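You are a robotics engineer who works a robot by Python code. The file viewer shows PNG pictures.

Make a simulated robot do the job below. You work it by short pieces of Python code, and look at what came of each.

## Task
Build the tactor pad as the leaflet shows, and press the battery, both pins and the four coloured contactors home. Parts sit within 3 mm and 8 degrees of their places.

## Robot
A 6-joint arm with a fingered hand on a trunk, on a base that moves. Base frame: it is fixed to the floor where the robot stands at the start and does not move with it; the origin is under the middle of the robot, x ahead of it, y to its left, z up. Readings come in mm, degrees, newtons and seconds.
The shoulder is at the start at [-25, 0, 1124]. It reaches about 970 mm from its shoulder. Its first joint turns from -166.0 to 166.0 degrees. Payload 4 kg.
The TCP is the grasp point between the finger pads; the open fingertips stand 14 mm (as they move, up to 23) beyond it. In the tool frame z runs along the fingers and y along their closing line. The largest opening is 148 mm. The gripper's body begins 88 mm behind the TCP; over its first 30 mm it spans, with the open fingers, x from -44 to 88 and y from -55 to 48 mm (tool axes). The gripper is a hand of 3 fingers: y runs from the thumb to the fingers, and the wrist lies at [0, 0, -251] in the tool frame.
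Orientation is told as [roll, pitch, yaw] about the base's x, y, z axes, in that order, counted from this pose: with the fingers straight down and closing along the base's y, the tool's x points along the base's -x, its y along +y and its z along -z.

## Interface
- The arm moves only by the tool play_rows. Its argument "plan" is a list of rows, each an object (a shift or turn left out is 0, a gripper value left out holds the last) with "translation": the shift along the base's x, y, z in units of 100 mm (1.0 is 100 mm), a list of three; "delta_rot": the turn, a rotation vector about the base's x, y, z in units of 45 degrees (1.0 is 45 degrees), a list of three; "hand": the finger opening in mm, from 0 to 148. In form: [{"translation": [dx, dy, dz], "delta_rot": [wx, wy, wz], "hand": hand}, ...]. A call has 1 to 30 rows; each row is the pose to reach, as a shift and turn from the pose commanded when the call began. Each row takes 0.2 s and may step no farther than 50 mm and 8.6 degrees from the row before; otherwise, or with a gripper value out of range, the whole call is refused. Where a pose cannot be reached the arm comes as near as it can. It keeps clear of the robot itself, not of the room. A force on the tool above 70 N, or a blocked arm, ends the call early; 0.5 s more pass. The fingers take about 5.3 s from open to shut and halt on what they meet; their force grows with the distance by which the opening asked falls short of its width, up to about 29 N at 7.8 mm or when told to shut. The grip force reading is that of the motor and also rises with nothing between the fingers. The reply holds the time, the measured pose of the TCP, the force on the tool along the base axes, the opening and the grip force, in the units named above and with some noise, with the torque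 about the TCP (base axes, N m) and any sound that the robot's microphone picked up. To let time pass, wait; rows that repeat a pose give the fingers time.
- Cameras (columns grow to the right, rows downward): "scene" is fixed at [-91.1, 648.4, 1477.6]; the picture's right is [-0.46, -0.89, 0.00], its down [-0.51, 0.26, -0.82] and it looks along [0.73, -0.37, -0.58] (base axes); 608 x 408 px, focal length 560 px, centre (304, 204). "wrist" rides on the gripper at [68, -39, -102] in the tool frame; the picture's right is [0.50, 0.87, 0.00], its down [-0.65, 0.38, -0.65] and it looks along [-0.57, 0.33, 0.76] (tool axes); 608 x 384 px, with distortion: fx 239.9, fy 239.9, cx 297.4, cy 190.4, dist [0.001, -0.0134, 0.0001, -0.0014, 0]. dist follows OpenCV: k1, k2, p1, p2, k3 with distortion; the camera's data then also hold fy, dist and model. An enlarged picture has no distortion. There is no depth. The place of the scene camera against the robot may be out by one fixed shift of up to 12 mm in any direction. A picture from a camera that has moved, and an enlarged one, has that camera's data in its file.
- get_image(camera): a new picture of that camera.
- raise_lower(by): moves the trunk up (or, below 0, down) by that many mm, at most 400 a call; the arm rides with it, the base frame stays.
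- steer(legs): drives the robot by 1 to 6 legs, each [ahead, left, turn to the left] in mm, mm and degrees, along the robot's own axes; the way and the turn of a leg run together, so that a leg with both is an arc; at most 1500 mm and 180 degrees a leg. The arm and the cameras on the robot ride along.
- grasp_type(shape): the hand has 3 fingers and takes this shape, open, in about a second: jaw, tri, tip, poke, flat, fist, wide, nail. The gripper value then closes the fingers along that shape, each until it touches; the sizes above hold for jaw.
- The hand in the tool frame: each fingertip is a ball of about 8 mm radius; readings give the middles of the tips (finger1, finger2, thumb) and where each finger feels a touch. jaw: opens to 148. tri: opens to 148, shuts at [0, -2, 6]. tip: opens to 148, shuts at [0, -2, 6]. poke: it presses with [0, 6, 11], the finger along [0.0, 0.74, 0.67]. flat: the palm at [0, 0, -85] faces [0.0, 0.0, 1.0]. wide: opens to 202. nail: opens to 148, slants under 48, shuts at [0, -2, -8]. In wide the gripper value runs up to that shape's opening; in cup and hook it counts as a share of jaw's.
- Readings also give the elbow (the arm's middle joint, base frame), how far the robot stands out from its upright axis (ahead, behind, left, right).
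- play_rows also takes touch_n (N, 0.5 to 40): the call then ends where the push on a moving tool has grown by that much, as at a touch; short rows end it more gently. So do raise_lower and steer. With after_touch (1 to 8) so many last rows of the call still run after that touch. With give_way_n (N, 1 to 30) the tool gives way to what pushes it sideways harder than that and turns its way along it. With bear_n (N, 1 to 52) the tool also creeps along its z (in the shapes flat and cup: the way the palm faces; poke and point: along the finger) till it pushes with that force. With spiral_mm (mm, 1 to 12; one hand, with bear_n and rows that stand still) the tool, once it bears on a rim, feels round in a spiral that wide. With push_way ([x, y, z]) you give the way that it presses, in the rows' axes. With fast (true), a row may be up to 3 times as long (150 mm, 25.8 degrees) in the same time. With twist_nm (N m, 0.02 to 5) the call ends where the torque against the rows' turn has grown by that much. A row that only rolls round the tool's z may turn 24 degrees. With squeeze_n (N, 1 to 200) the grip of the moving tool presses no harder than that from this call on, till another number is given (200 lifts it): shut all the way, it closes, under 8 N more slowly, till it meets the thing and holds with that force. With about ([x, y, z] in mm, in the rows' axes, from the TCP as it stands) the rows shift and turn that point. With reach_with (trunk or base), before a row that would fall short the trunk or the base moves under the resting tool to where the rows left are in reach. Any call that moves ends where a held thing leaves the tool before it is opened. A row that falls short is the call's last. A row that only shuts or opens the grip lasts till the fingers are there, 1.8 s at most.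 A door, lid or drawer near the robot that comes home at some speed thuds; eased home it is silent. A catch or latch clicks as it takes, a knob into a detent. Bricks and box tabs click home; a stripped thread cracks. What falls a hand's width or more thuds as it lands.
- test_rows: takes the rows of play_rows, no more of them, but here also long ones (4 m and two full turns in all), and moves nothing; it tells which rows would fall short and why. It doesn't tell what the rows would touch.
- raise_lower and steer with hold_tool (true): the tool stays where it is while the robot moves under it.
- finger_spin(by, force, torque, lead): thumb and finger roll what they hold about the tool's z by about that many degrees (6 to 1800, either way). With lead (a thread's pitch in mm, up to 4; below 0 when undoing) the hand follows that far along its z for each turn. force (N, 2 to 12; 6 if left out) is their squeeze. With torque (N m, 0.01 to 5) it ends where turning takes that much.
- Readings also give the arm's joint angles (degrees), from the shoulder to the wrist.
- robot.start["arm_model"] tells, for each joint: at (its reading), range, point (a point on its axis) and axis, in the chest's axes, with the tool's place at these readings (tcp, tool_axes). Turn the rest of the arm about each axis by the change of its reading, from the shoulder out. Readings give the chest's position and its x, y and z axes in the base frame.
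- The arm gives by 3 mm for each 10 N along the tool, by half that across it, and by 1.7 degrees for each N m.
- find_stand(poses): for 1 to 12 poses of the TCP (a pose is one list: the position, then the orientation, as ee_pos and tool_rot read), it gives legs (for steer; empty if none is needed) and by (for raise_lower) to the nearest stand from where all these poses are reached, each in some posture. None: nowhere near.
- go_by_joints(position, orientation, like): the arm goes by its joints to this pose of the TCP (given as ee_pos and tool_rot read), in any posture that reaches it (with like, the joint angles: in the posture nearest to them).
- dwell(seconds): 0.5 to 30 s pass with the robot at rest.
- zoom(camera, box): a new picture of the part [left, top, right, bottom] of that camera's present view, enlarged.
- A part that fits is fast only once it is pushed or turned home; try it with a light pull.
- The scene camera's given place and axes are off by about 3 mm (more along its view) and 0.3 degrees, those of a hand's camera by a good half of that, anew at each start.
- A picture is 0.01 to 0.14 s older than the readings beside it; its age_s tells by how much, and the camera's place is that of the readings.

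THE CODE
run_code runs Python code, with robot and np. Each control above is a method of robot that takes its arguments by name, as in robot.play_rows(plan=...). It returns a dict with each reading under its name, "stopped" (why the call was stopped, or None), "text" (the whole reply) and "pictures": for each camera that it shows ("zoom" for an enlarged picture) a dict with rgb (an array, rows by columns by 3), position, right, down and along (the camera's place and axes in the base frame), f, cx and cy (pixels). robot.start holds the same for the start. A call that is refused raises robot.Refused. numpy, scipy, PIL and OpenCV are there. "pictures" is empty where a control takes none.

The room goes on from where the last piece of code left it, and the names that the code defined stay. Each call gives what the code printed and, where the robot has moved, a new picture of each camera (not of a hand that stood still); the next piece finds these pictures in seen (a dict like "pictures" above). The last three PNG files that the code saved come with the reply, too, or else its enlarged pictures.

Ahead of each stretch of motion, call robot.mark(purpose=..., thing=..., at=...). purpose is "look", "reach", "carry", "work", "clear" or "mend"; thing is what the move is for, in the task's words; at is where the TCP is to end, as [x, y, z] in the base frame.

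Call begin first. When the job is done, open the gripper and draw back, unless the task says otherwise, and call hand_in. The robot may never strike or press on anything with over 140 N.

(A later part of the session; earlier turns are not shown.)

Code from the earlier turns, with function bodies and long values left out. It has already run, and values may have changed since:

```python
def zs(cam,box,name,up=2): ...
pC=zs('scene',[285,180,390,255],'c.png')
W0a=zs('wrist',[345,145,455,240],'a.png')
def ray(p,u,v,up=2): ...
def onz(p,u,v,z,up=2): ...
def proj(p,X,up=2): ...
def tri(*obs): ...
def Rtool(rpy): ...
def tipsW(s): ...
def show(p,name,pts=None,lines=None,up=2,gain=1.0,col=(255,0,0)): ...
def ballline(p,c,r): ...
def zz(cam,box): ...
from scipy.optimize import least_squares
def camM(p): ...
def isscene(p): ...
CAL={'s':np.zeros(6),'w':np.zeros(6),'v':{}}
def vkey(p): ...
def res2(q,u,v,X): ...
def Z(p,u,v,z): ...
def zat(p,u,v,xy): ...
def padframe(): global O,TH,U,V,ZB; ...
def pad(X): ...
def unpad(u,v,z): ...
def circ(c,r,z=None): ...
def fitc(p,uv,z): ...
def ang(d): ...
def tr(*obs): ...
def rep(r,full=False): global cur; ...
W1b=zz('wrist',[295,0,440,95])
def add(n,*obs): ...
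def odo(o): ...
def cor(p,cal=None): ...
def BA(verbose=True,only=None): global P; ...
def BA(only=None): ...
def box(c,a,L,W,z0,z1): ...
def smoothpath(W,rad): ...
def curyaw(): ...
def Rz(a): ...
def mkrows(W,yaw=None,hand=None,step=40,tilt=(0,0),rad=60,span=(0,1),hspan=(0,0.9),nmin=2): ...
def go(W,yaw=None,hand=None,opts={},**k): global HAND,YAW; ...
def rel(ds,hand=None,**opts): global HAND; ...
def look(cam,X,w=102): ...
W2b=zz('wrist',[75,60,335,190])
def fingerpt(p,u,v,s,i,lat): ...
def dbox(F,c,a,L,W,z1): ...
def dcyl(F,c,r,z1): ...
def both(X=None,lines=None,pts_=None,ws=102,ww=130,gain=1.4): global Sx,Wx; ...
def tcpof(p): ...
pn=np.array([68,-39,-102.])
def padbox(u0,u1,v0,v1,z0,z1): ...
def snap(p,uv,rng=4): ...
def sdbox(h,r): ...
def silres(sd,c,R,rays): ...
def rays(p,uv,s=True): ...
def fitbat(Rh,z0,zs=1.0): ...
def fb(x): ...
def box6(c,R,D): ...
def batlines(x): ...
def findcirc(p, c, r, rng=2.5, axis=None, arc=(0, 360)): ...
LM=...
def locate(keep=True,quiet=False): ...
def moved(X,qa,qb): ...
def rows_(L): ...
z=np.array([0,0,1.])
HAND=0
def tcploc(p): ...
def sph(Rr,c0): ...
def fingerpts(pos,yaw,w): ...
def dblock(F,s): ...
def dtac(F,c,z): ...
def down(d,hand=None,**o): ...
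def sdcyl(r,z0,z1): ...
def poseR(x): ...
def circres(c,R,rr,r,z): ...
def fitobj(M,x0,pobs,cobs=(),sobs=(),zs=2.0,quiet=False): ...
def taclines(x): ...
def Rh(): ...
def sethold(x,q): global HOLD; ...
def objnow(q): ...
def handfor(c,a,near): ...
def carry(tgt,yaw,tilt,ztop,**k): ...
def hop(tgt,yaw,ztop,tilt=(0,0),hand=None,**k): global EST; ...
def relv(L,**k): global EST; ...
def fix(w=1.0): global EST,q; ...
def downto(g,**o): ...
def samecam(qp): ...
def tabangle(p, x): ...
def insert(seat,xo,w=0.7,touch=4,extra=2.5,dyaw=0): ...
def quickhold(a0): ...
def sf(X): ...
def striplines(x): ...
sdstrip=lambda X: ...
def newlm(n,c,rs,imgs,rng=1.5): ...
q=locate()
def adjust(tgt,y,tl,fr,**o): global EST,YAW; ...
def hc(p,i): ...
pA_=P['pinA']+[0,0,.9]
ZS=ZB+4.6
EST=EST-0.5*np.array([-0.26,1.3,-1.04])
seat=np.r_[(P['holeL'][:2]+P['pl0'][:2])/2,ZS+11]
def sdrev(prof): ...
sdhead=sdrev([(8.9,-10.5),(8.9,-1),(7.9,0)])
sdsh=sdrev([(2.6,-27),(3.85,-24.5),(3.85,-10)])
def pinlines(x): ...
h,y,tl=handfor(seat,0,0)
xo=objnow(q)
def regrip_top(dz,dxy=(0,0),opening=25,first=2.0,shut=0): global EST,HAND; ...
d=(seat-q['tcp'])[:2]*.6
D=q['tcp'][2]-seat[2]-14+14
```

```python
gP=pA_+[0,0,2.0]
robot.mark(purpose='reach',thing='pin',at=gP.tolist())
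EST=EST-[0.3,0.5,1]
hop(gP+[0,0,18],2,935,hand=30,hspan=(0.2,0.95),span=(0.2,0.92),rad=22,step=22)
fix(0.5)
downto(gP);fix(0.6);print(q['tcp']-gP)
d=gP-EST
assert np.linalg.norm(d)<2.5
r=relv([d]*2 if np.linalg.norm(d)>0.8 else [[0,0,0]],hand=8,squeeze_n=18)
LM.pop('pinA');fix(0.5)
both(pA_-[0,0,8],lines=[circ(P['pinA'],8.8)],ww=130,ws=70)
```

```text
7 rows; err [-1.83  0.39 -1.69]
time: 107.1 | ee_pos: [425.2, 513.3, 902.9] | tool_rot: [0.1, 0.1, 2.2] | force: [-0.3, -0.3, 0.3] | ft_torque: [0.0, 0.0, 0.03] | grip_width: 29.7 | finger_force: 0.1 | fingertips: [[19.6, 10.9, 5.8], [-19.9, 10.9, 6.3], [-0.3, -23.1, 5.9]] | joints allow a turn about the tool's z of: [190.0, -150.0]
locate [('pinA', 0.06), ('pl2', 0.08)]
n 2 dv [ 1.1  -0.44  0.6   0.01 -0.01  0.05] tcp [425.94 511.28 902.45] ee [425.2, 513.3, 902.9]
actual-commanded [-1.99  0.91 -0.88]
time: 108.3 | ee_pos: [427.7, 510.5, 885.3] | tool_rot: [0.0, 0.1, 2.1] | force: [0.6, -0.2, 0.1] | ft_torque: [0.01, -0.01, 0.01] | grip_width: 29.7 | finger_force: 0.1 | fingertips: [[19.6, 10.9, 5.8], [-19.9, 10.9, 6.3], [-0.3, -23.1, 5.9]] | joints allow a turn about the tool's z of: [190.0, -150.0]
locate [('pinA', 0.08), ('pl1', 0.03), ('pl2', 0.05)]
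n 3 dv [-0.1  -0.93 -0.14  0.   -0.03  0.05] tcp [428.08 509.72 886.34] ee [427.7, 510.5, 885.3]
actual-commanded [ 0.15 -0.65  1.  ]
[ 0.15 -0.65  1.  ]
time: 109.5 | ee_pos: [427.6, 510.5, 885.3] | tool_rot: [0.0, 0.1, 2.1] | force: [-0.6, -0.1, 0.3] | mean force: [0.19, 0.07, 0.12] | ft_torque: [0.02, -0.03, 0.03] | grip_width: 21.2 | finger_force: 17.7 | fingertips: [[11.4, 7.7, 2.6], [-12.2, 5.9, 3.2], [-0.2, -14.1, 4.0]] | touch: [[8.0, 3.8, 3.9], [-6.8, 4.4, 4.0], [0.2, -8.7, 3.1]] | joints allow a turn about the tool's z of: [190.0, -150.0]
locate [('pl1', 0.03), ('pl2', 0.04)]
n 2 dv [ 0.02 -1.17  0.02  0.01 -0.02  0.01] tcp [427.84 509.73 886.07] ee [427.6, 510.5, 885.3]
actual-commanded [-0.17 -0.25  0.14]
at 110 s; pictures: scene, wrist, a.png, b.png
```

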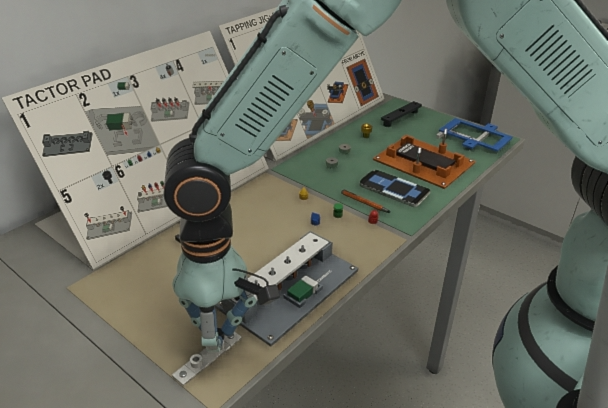

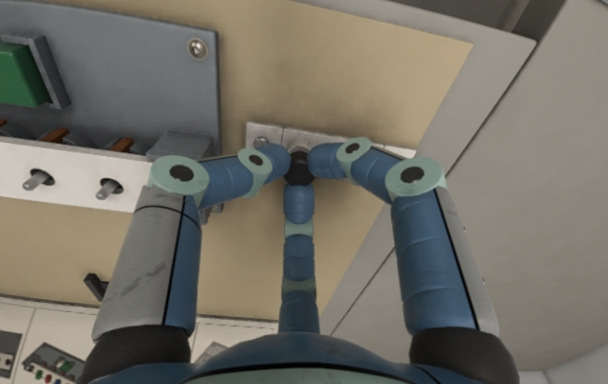

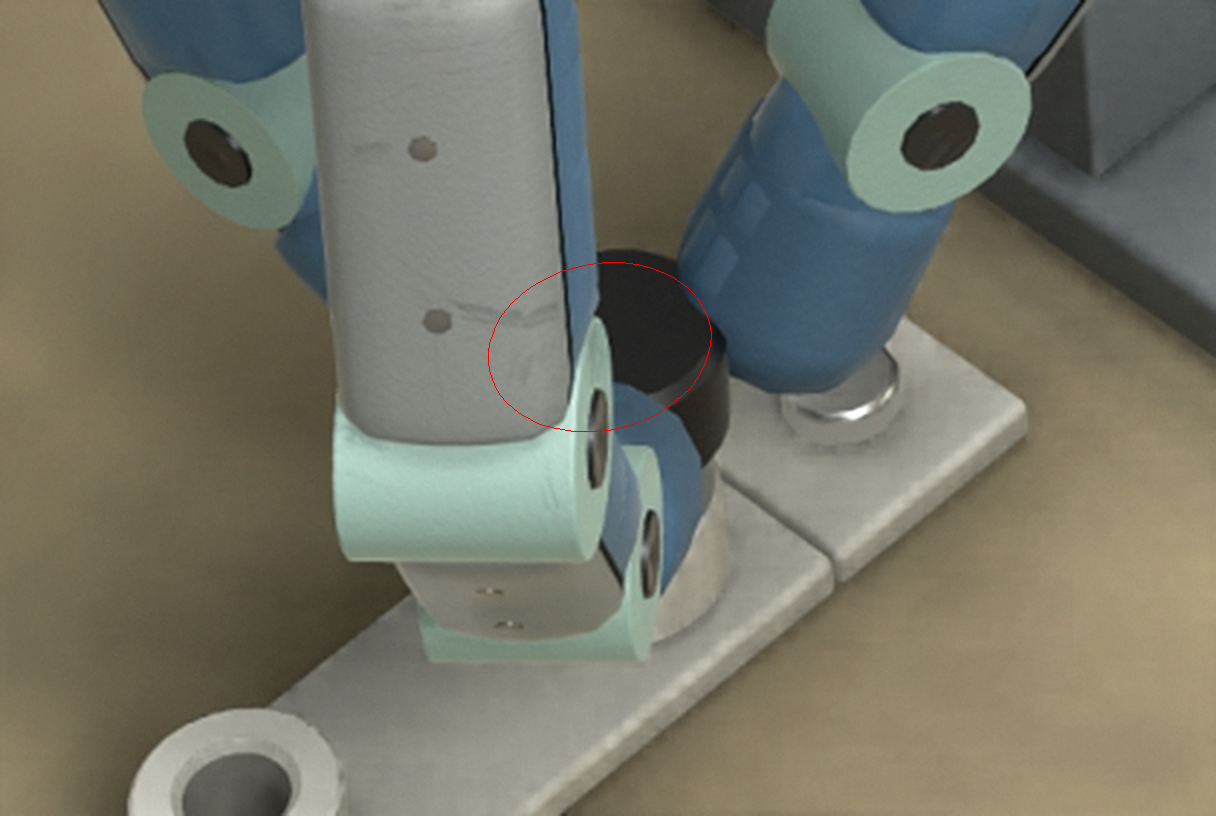

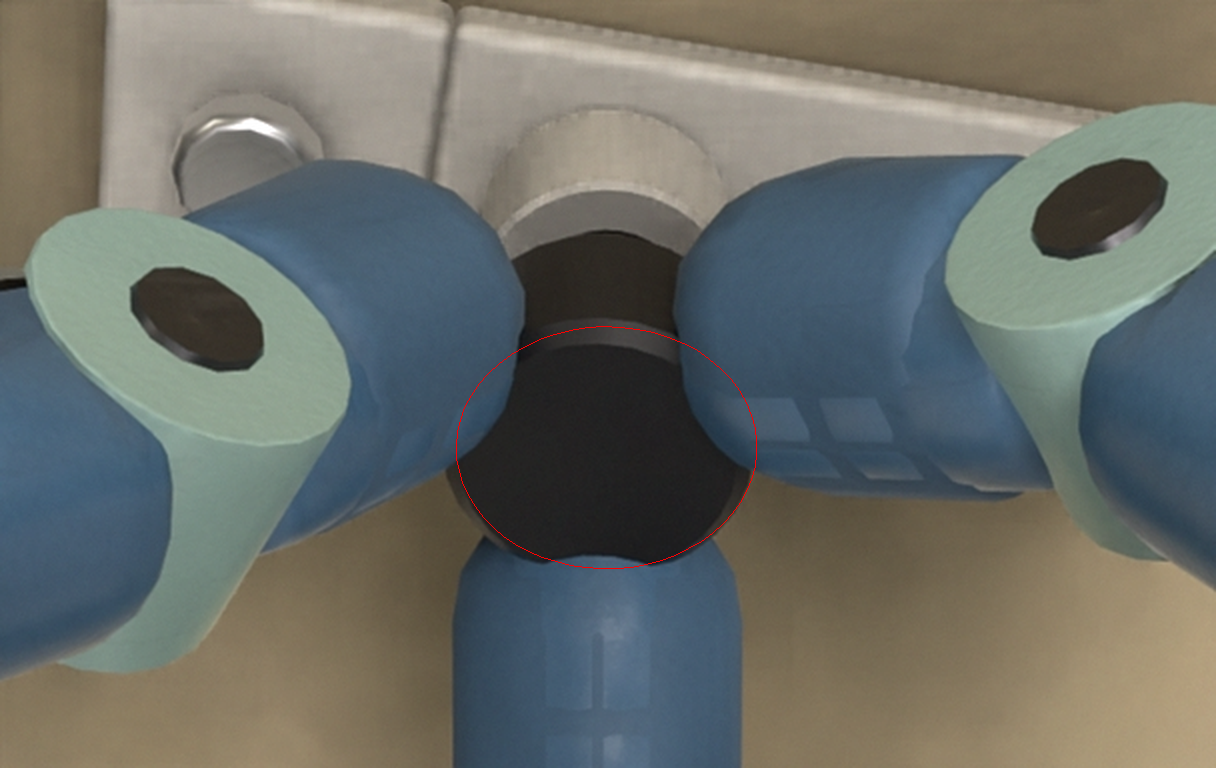

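```python
p=look('scene',unpad(50,0,4.6),80)
for i in (3,4,5):
    uv,fr,sc=findcirc(p,P['pl%d'%i],LM['pl%d'%i],1);print(i,fr,pad(Z(p,*uv,ZS)),pad(P['pl%d'%i]))
seat=np.r_[(P['holeR'][:2]*.6+P['pl5'][:2]*.4),ZS+11.1]
h=seat+[0,0,2.5]
robot.mark(purpose='carry',thing='pin',at=h.tolist())
hop(h+[0,0,22],26,948,step=24,rad=22,span=(0.3,0.9))
fix(0.5)
both(seat+[0,0,5],lines=[circ(np.r_[seat[:2],ZS],4.4)],ww=130,ws=55,gain=1.6)
```

```text
3 0.875 [18.05  0.59  4.6 ] [18.07  0.76  4.6 ]
4 0.8611111111111112 [54.1   0.78  4.6 ] [54.1   0.87  4.6 ]
5 1.0 [88.08  0.86  4.6 ] [88.    0.98  4.6 ]
19 rows; err [-1.95 -0.22  0.28]
time: 113.8 | ee_pos: [538.5, 294.8, 921.8] | tool_rot: [-0.1, 0.1, 25.8] | force: [0.4, 0.5, 0.1] | ft_torque: [-0.03, -0.04, -0.03] | grip_width: 21.6 | finger_force: 18.3 | fingertips: [[11.4, 7.7, 2.6], [-11.4, 6.8, 3.5], [-0.2, -14.1, 4.0]] | touch: [[7.7, 3.6, 2.9], [-7.3, 2.6, 2.3], [-1.0, -9.3, 3.9]] | joints allow a turn about the tool's z of: [250.0, -90.0]
locate [('scFL', 0.04)]
n 1 dv [-0.41  0.13  0.71 -0.01 -0.08  0.01] tcp [540.12 294.77 921.21] ee [538.5, 294.8, 921.8]
actual-commanded [-0.66  0.39 -1.02]
at 114 s; pictures: scene, wrist, a.png, b.png
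```

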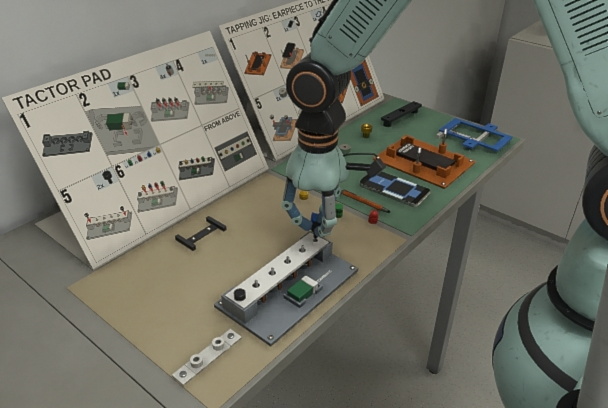

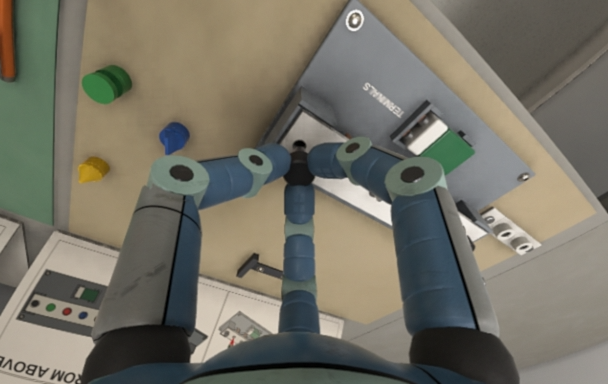

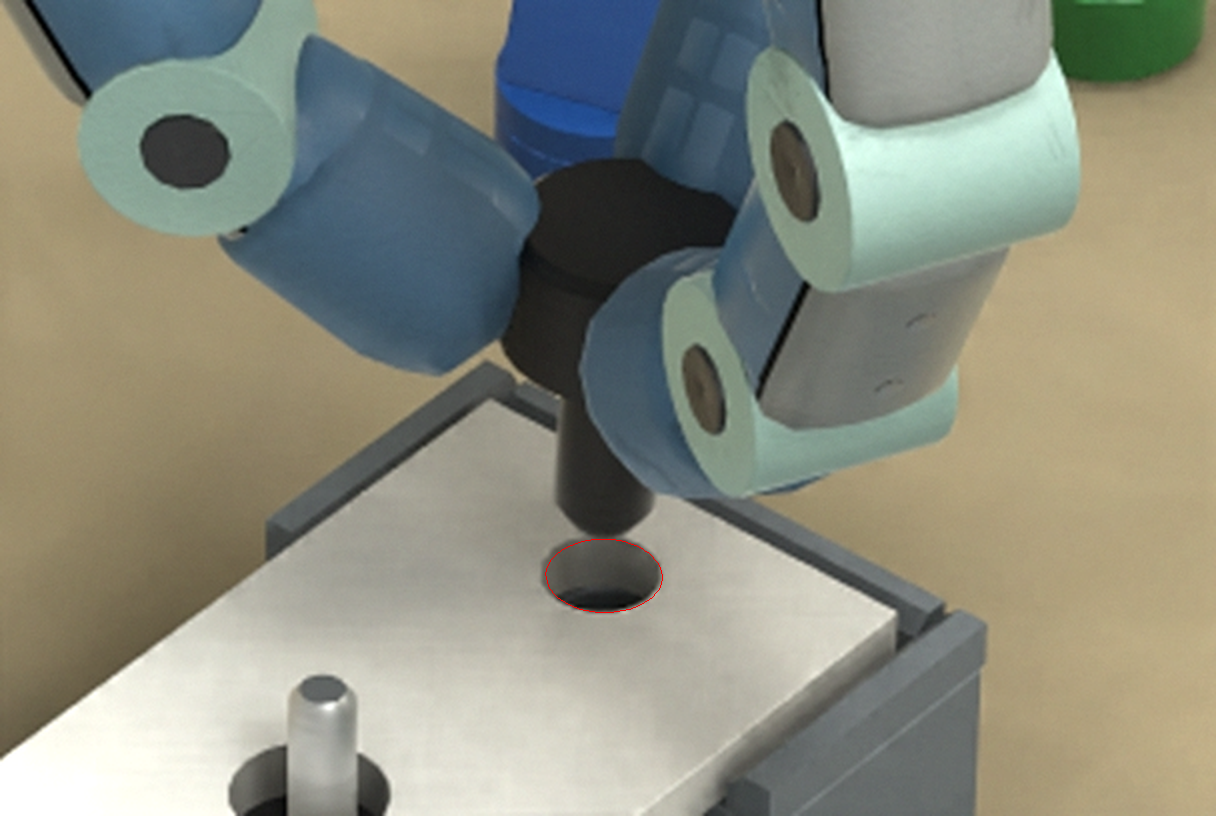

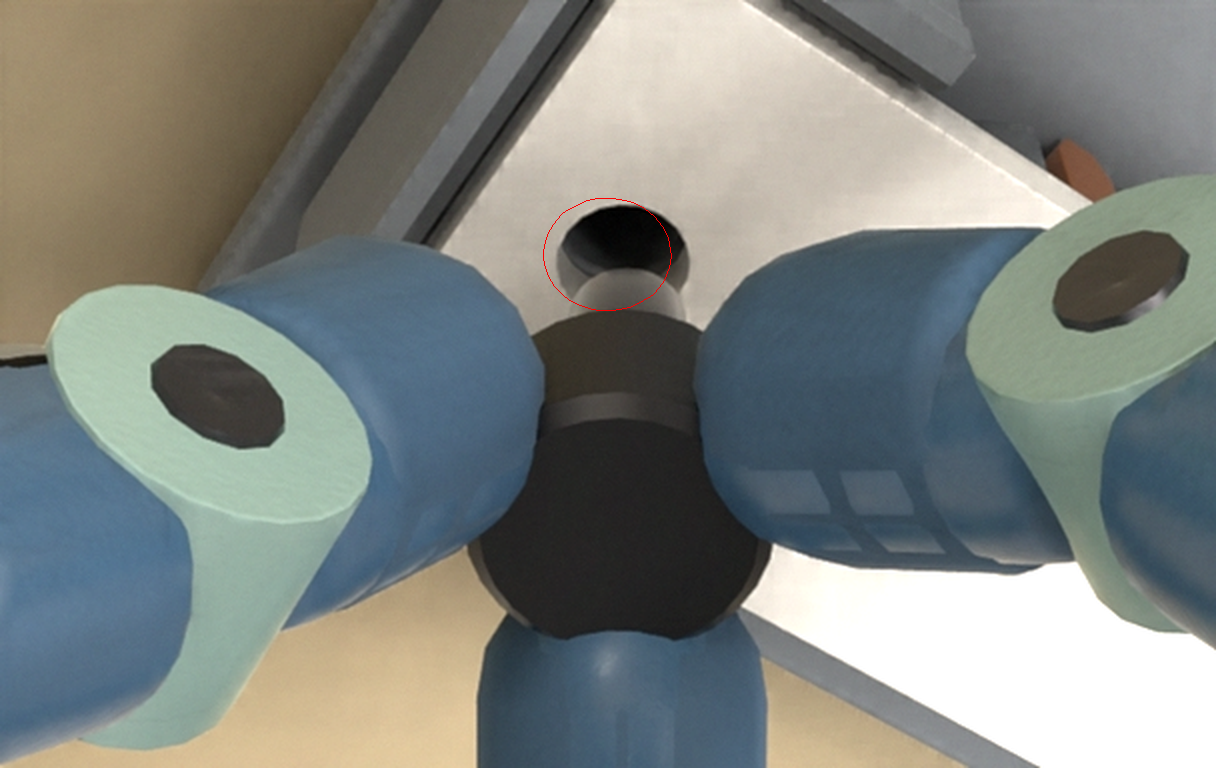

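```python
def locate(keep=False,quiet=False,extra=()):
    p0=robot.get_image(camera='wrist')['pictures']['wrist'];k=vkey(p0);R=Rtool(cur['tool_rot']);p0['M']=camM(p0)
    pri=np.r_[p0['M'].T@(np.array(cur['ee_pos'])+R@pn-p0['position'])/2,0,0,0];CAL['v'][k]=pri.copy();ob=list(extra)
    for n,r_ in LM.items():
        q=proj(cor(p0),circ(P[n],r_),1);d=P[n]-p0['position']
        if d@p0['along']>20 and np.linalg.norm(d)<360 and q.min()>3 and q[:,0].max()<605 and q[:,1].max()<335:
            p=look('wrist',P[n],max(102,1.9*np.ptp(q[:,1])+25,np.ptp(q[:,0])+25));uv,fr,sc=findcirc(p,P[n],r_,2.5)
            if fr>0.66: ob.append((n,p,uv))
    def f(v,ob):
        CAL['v'][k]=v;return np.concatenate([(v-pri)/[.7,.7,.7,.08,.08,.08]]+[res2(cor(p),*uv,P[n])/.15 for n,p,uv in ob])
    s=least_squares(f,pri,loss='soft_l1',f_scale=1,args=(ob,));s=least_squares(f,s.x,loss='cauchy',f_scale=2,args=(ob,));e=np.linalg.norm(s.fun[6:].reshape(-1,3),axis=1)*.15
    if not quiet: print('locate',[(o[0],round(float(x),2)) for o,x in zip(ob,e)])
    ob=[o for o,x in zip(ob,e) if x<.6];s=least_squares(f,s.x,args=(ob,));CAL['v'][k]=s.x
    q=cor(p0);q['tcp']=tcploc(p0)[0];print('n',len(ob),'tcp',q['tcp'],'ee',cur['ee_pos']);return q
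for i in (3,4,5): P['pl%d'%i]=Z(p,*findcirc(p,P['pl%d'%i],LM['pl%d'%i],1)[0],ZS)
newlm('gtop',P['gtop'],np.arange(8.4,9.2,.1),[pC,W1b,W2b,W0a],0.8)
q=locate(extra=[('pl5',Wx,findcirc(Wx,P['pl5'],4.5,2.5)[0])]);EST=0.5*(h+[0,0,22])+0.5*q['tcp']
xp=fitobj({},[*(q['tcp']-[0,0,2.5]),0,0,0],[],[(Sx,[(545,260),(590,280)],7.9,0),(Wx,[(565,427),(620,419),(675,425),(495,575),(750,575)],7.9,0),(Wx,[(570,400),(620,393),(675,399)],8.9,-1)],
      [(Sx,[(560,169),(600,159),(630,158),(506,355),(535,384)],sdhead),(Wx,[(560,321),(625,310),(680,319),(474,568),(500,607),(768,568),(750,595)],sdhead),
       (Sx,[(558,420),(556,480),(570,520),(605,538),(640,522)],sdsh),(Wx,[(574,302),(590,280),(628,268),(668,282),(683,305)],sdsh)],zs=1)
tip=xp[:3]+poseR(xp).apply([0,0,-27]);print('tip',tip-[*seat[:2],ZS],xp[:3]-q['tcp'])
sethold(xp,q);h,y,tl=handfor(seat,0,26);print(h,y,tl,EST)
show(cor(Sx),'a.png',None,pinlines(xp),gain=1.6);show(cor(Wx),'b.png',None,pinlines(xp)+[circ(np.r_[seat[:2],ZS],4.4)],gain=1.6)
```

```text
gtop 8.9 [624.96 200.39 873.91] [206.74  42.97  -8.11] [0.17 0.2  0.   0.14]
locate [('pl5', 0.24), ('scFL', 0.04), ('scFR', 0.42), ('pl5', 0.22), ('gtop', 0.19)]
n 5 tcp [541.   293.95 921.44] ee [538.5, 294.8, 921.8]
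pose [540.65 293.31 920.01   2.63   0.35  -0.  ] sd [ 0.1   0.05  0.09  0.23  0.29 90.  ] maxres 0.34
tip [-0.29  0.17  6.41] [-0.35 -0.64 -1.43]
[541.12 295.09 899.12] 25.777277079428224 [-2.77 -0.3 ] [540.89 294.16 921.83]
at 114 s; pictures: a.png, b.png
```

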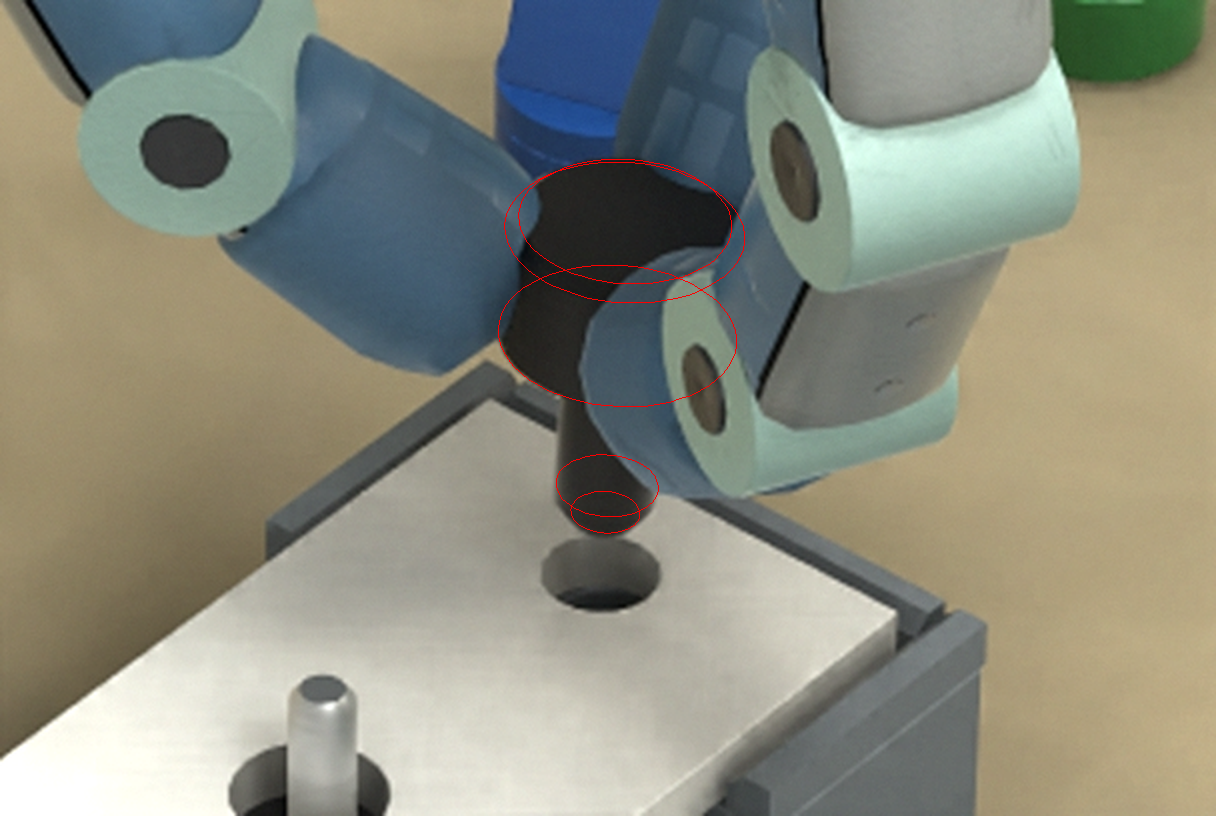

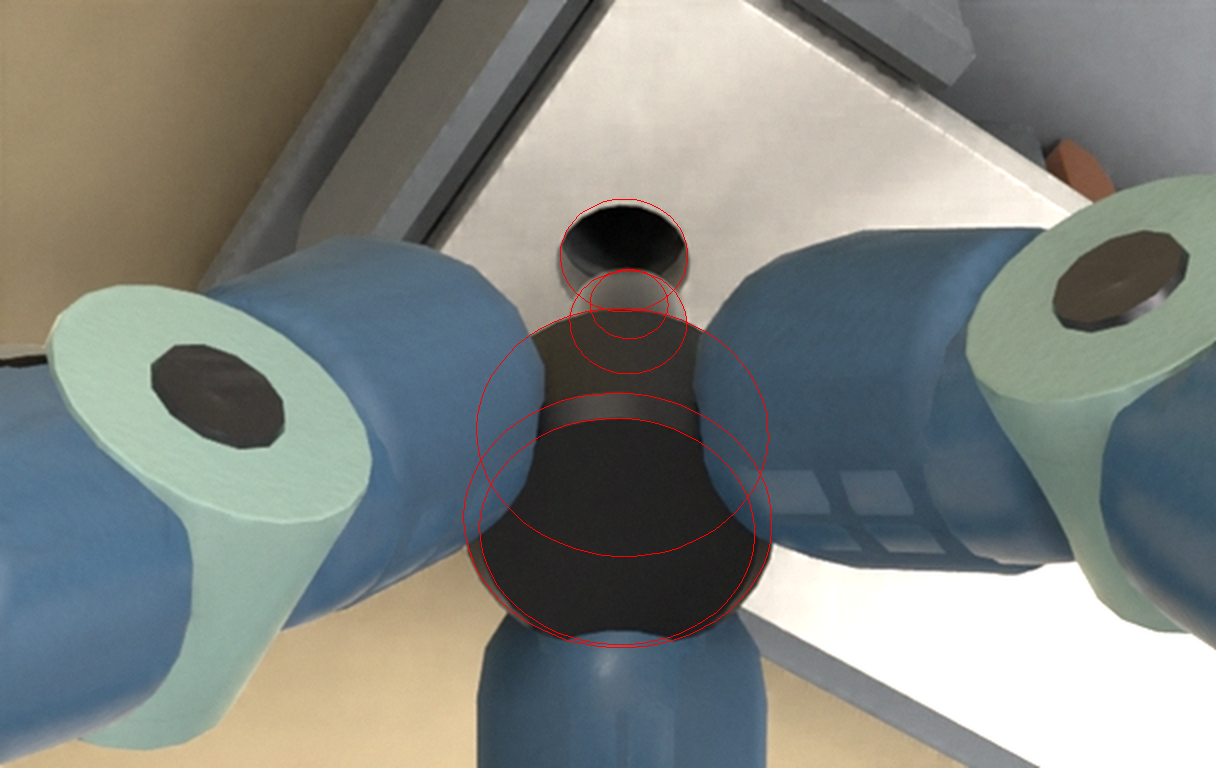

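```python
r=rel([[.3,.1,-2.5],[.3,.1,-5],[.3,.2,-7.5],[.3,.4,-10],[.3,.6,-12.5],[.3,.9,-15],[.3,1,-17.5],[.3,1,-20]],touch_n=14)
fix(1.0);xo=objnow(q);print(xo,xo[:3]-seat)
both(seat+[0,0,2],lines=pinlines(np.r_[seat[:2],xo[2],0,0,0]),ww=130,ws=55,gain=1.6)
```

```text
time: 115.7 | ee_pos: [538.9, 296.0, 903.6] | tool_rot: [-0.2, 0.1, 25.8] | force: [0.5, -1.8, 5.6] | ft_torque: [-0.06, 0.02, 0.02] | grip_width: 21.8 | finger_force: 18.0 | fingertips: [[12.5, 6.2, 3.2], [-10.8, 6.0, 3.6], [-0.2, -14.1, 4.0]] | touch: [[8.3, 3.9, 3.1], [-7.3, 3.8, 2.2], [-1.1, -8.5, 4.0]] | joints allow a turn about the tool's z of: [250.0, -90.0]
locate [('scFL', 0.23), ('scFR', 0.74), ('pl3', 0.37), ('pl4', 0.37), ('gtop', 0.14)]
n 4 tcp [541.14 294.55 904.08] ee [538.9, 296.0, 903.6]
actual-commanded [  0.24   0.39 -17.76]
[540.79 293.91 902.65   2.54   0.3    0.  ] [ 0.01 -0.47  4.92]
at 116 s; pictures: scene, wrist, a.png, b.png
```

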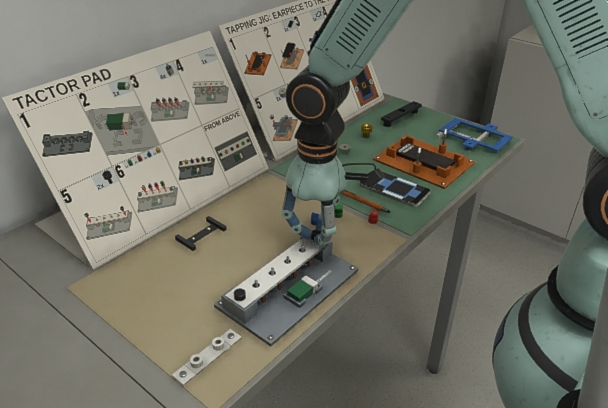

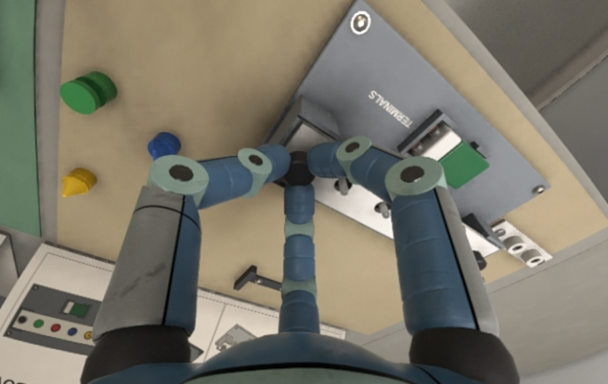

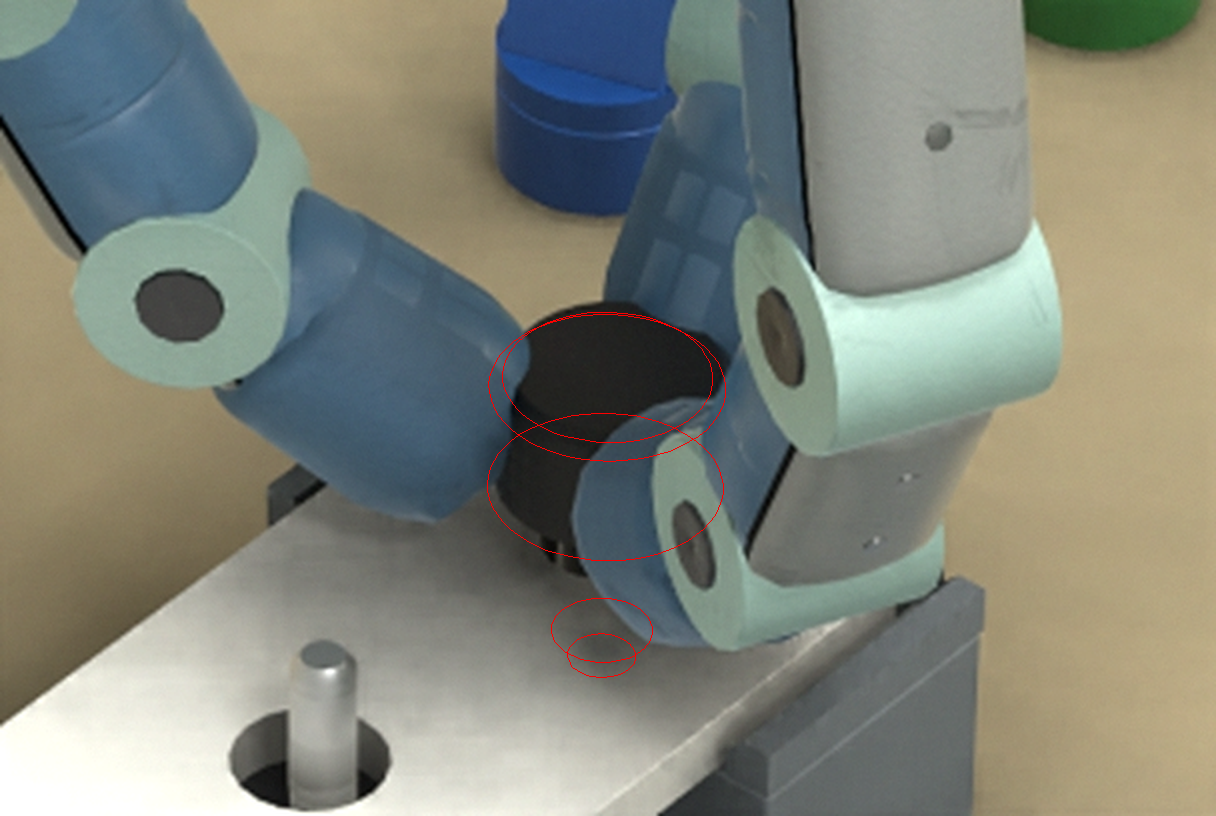

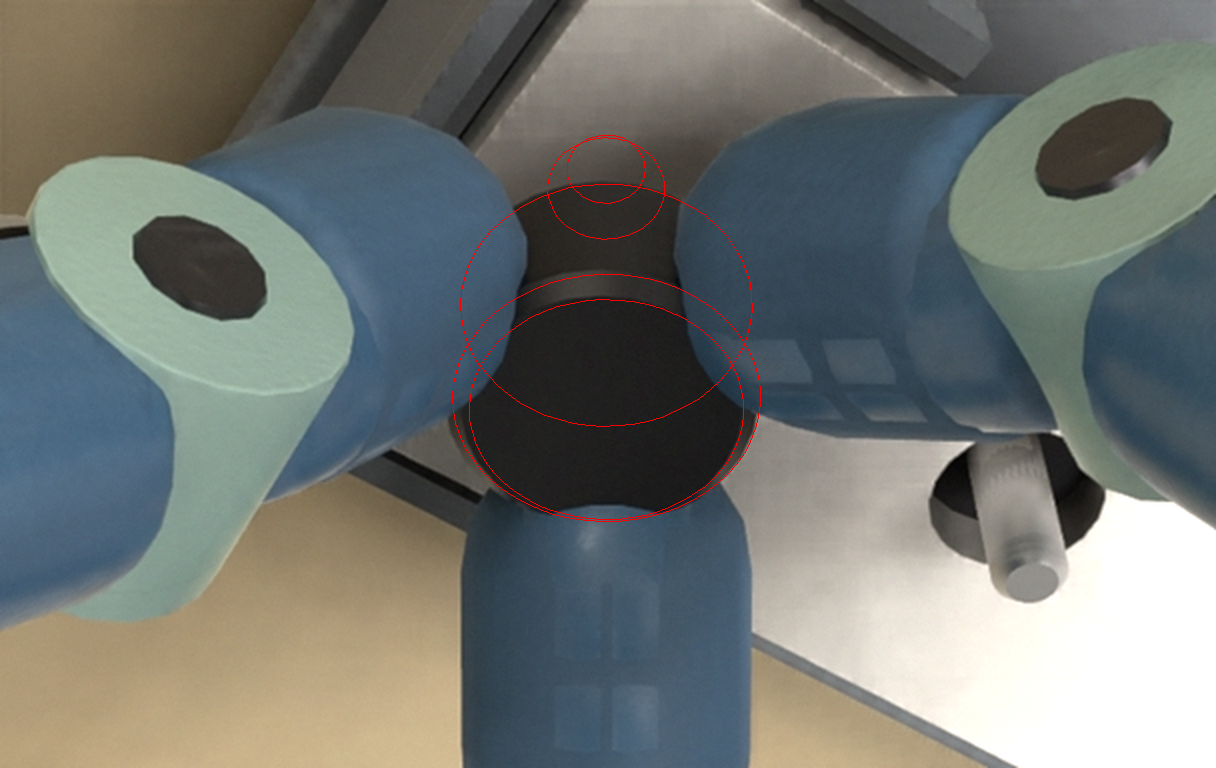

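```python
LM.pop('pl5')
regrip_top(20.5,(-0.2,-0.4),opening=27,first=2.5)
fix(1.0);print(q['tcp']-seat)
assert np.linalg.norm((q['tcp']-seat)[:2])<2.5
robot.mark(purpose='work',thing='pin',at=(seat+[0,0,15]).tolist())
d=(seat-q['tcp'])[:2]*.4;D=q['tcp'][2]-seat[2]-15+14
r=rel([[*d,-z_] for z_ in np.arange(3,D+1,2.5)],touch_n=28)
fix(1.0);print(q['tcp']-seat)
both(seat+[0,0,0],lines=pinlines(np.r_[seat,0,0,0])[:3],ww=130,ws=60,gain=1.6)
SC=zz('scene',[288,178,390,246]);show(SC,'c.png',gain=1.3)
```

```text
time: 118.3 | ee_pos: [541.1, 295.3, 921.3] | tool_rot: [-0.1, 0.1, 25.8] | force: [-0.6, -0.4, 0.1] | ft_torque: [0.0, 0.0, -0.02] | grip_width: 0.1 | finger_force: 2.9 | fingertips: [[6.1, 4.2, 7.1], [-6.3, 4.1, 6.3], [0.4, -8.6, 6.9]] | joints allow a turn about the tool's z of: [250.0, -90.0]
locate [('scFL', 0.06), ('scFR', 0.08), ('gtop', 0.07)]
n 3 tcp [541.5  294.64 922.24] ee [541.1, 295.3, 921.3]
actual-commanded [ 0.56  0.49 -2.34]
[ 0.72  0.26 24.51]
time: 120.6 | ee_pos: [542.3, 295.2, 913.1] | tool_rot: [0.1, -0.2, 25.9] | force: [-0.1, 1.1, 3.6] | ft_torque: [0.01, 0.02, 0.0] | grip_width: 0.1 | finger_force: 3.4 | fingertips: [[5.8, 3.9, 6.1], [-7.9, 2.9, 7.1], [0.4, -8.6, 6.9]] | joints allow a turn about the tool's z of: [250.0, -90.0] | heard: snap | stopped in row 9: the force on the tool changed by as much as was asked; the commanded pose now lies on the row's line, as far along as the tool got
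locate [('scFL', 0.1), ('scFR', 0.14), ('gtop', 0.07)]
n 3 tcp [542.61 294.96 913.54] ee [542.3, 295.2, 913.1]
actual-commanded [ 1.11  0.32 -8.7 ]
[ 1.82  0.58 15.81]
at 121 s; pictures: scene, wrist, a.png, b.png, c.png
```

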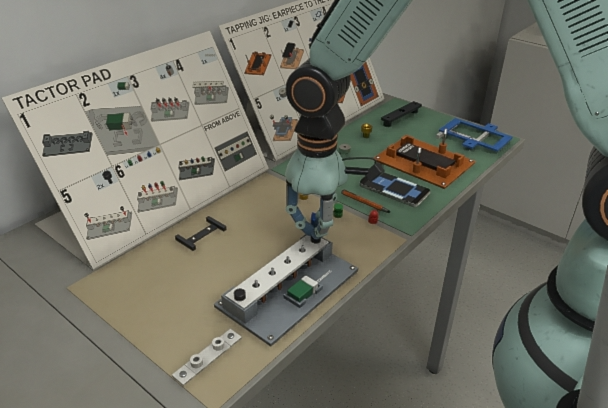

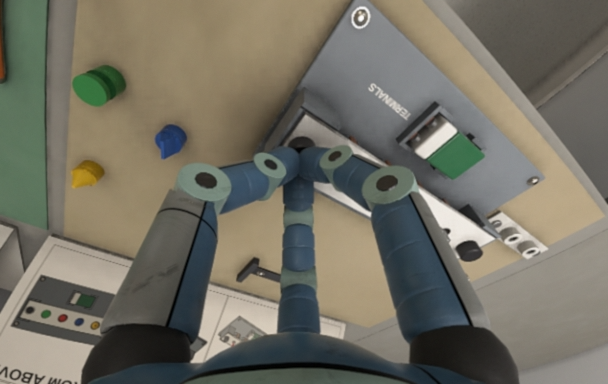

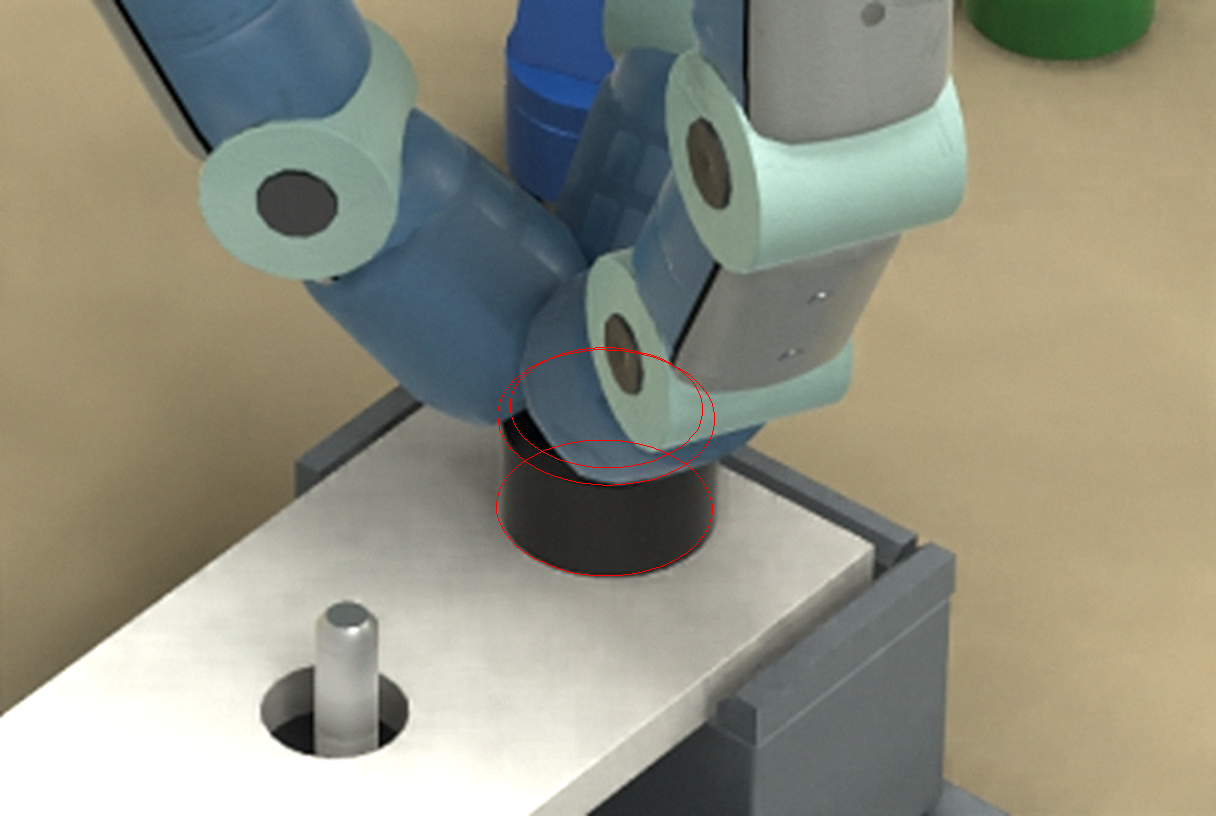

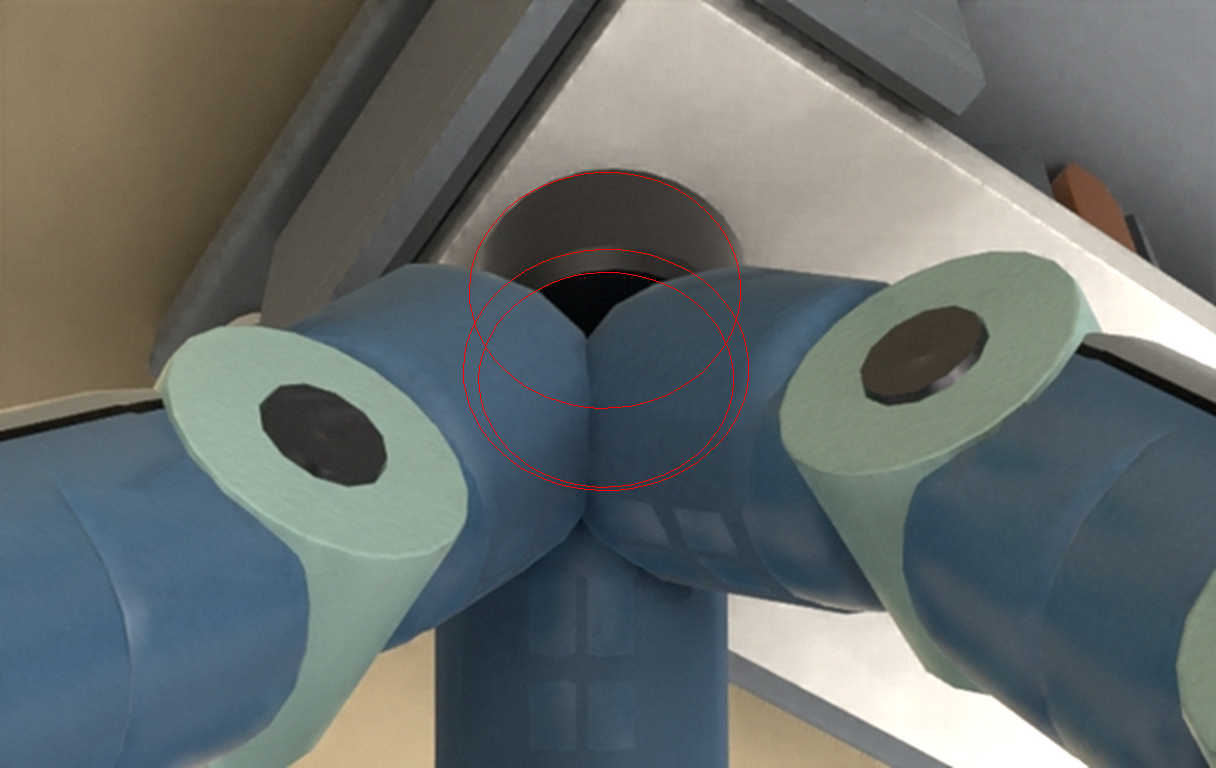

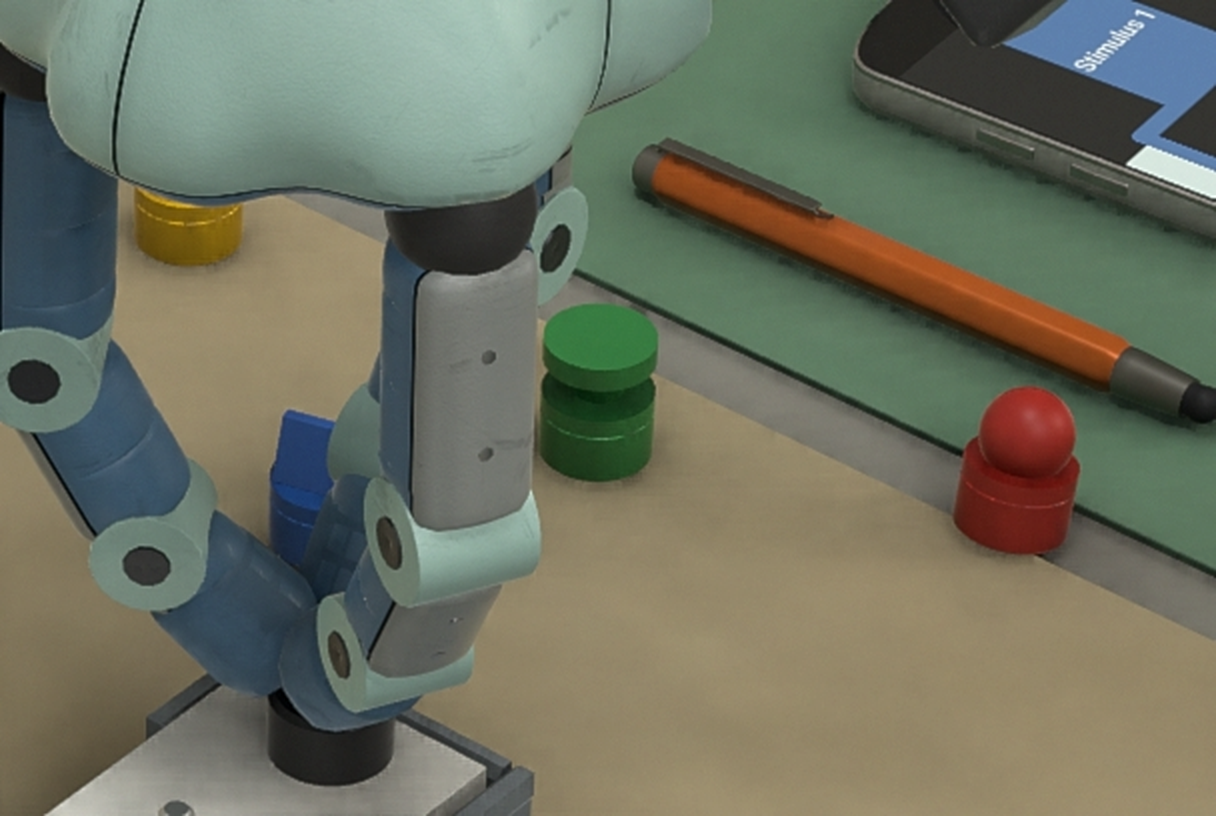

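```python
Sy=look('scene',[707,230,863],102);Sb=look('scene',[615,215,863],102)
show(cor(Sy),'a.png',gain=1.3);show(cor(Sb),'b.png',gain=1.3)
w=robot.get_image(camera='wrist')['pictures']['wrist'];show(cor(w),'c.png')
```

```text
at 121 s; pictures: a.png, b.png, c.png
```

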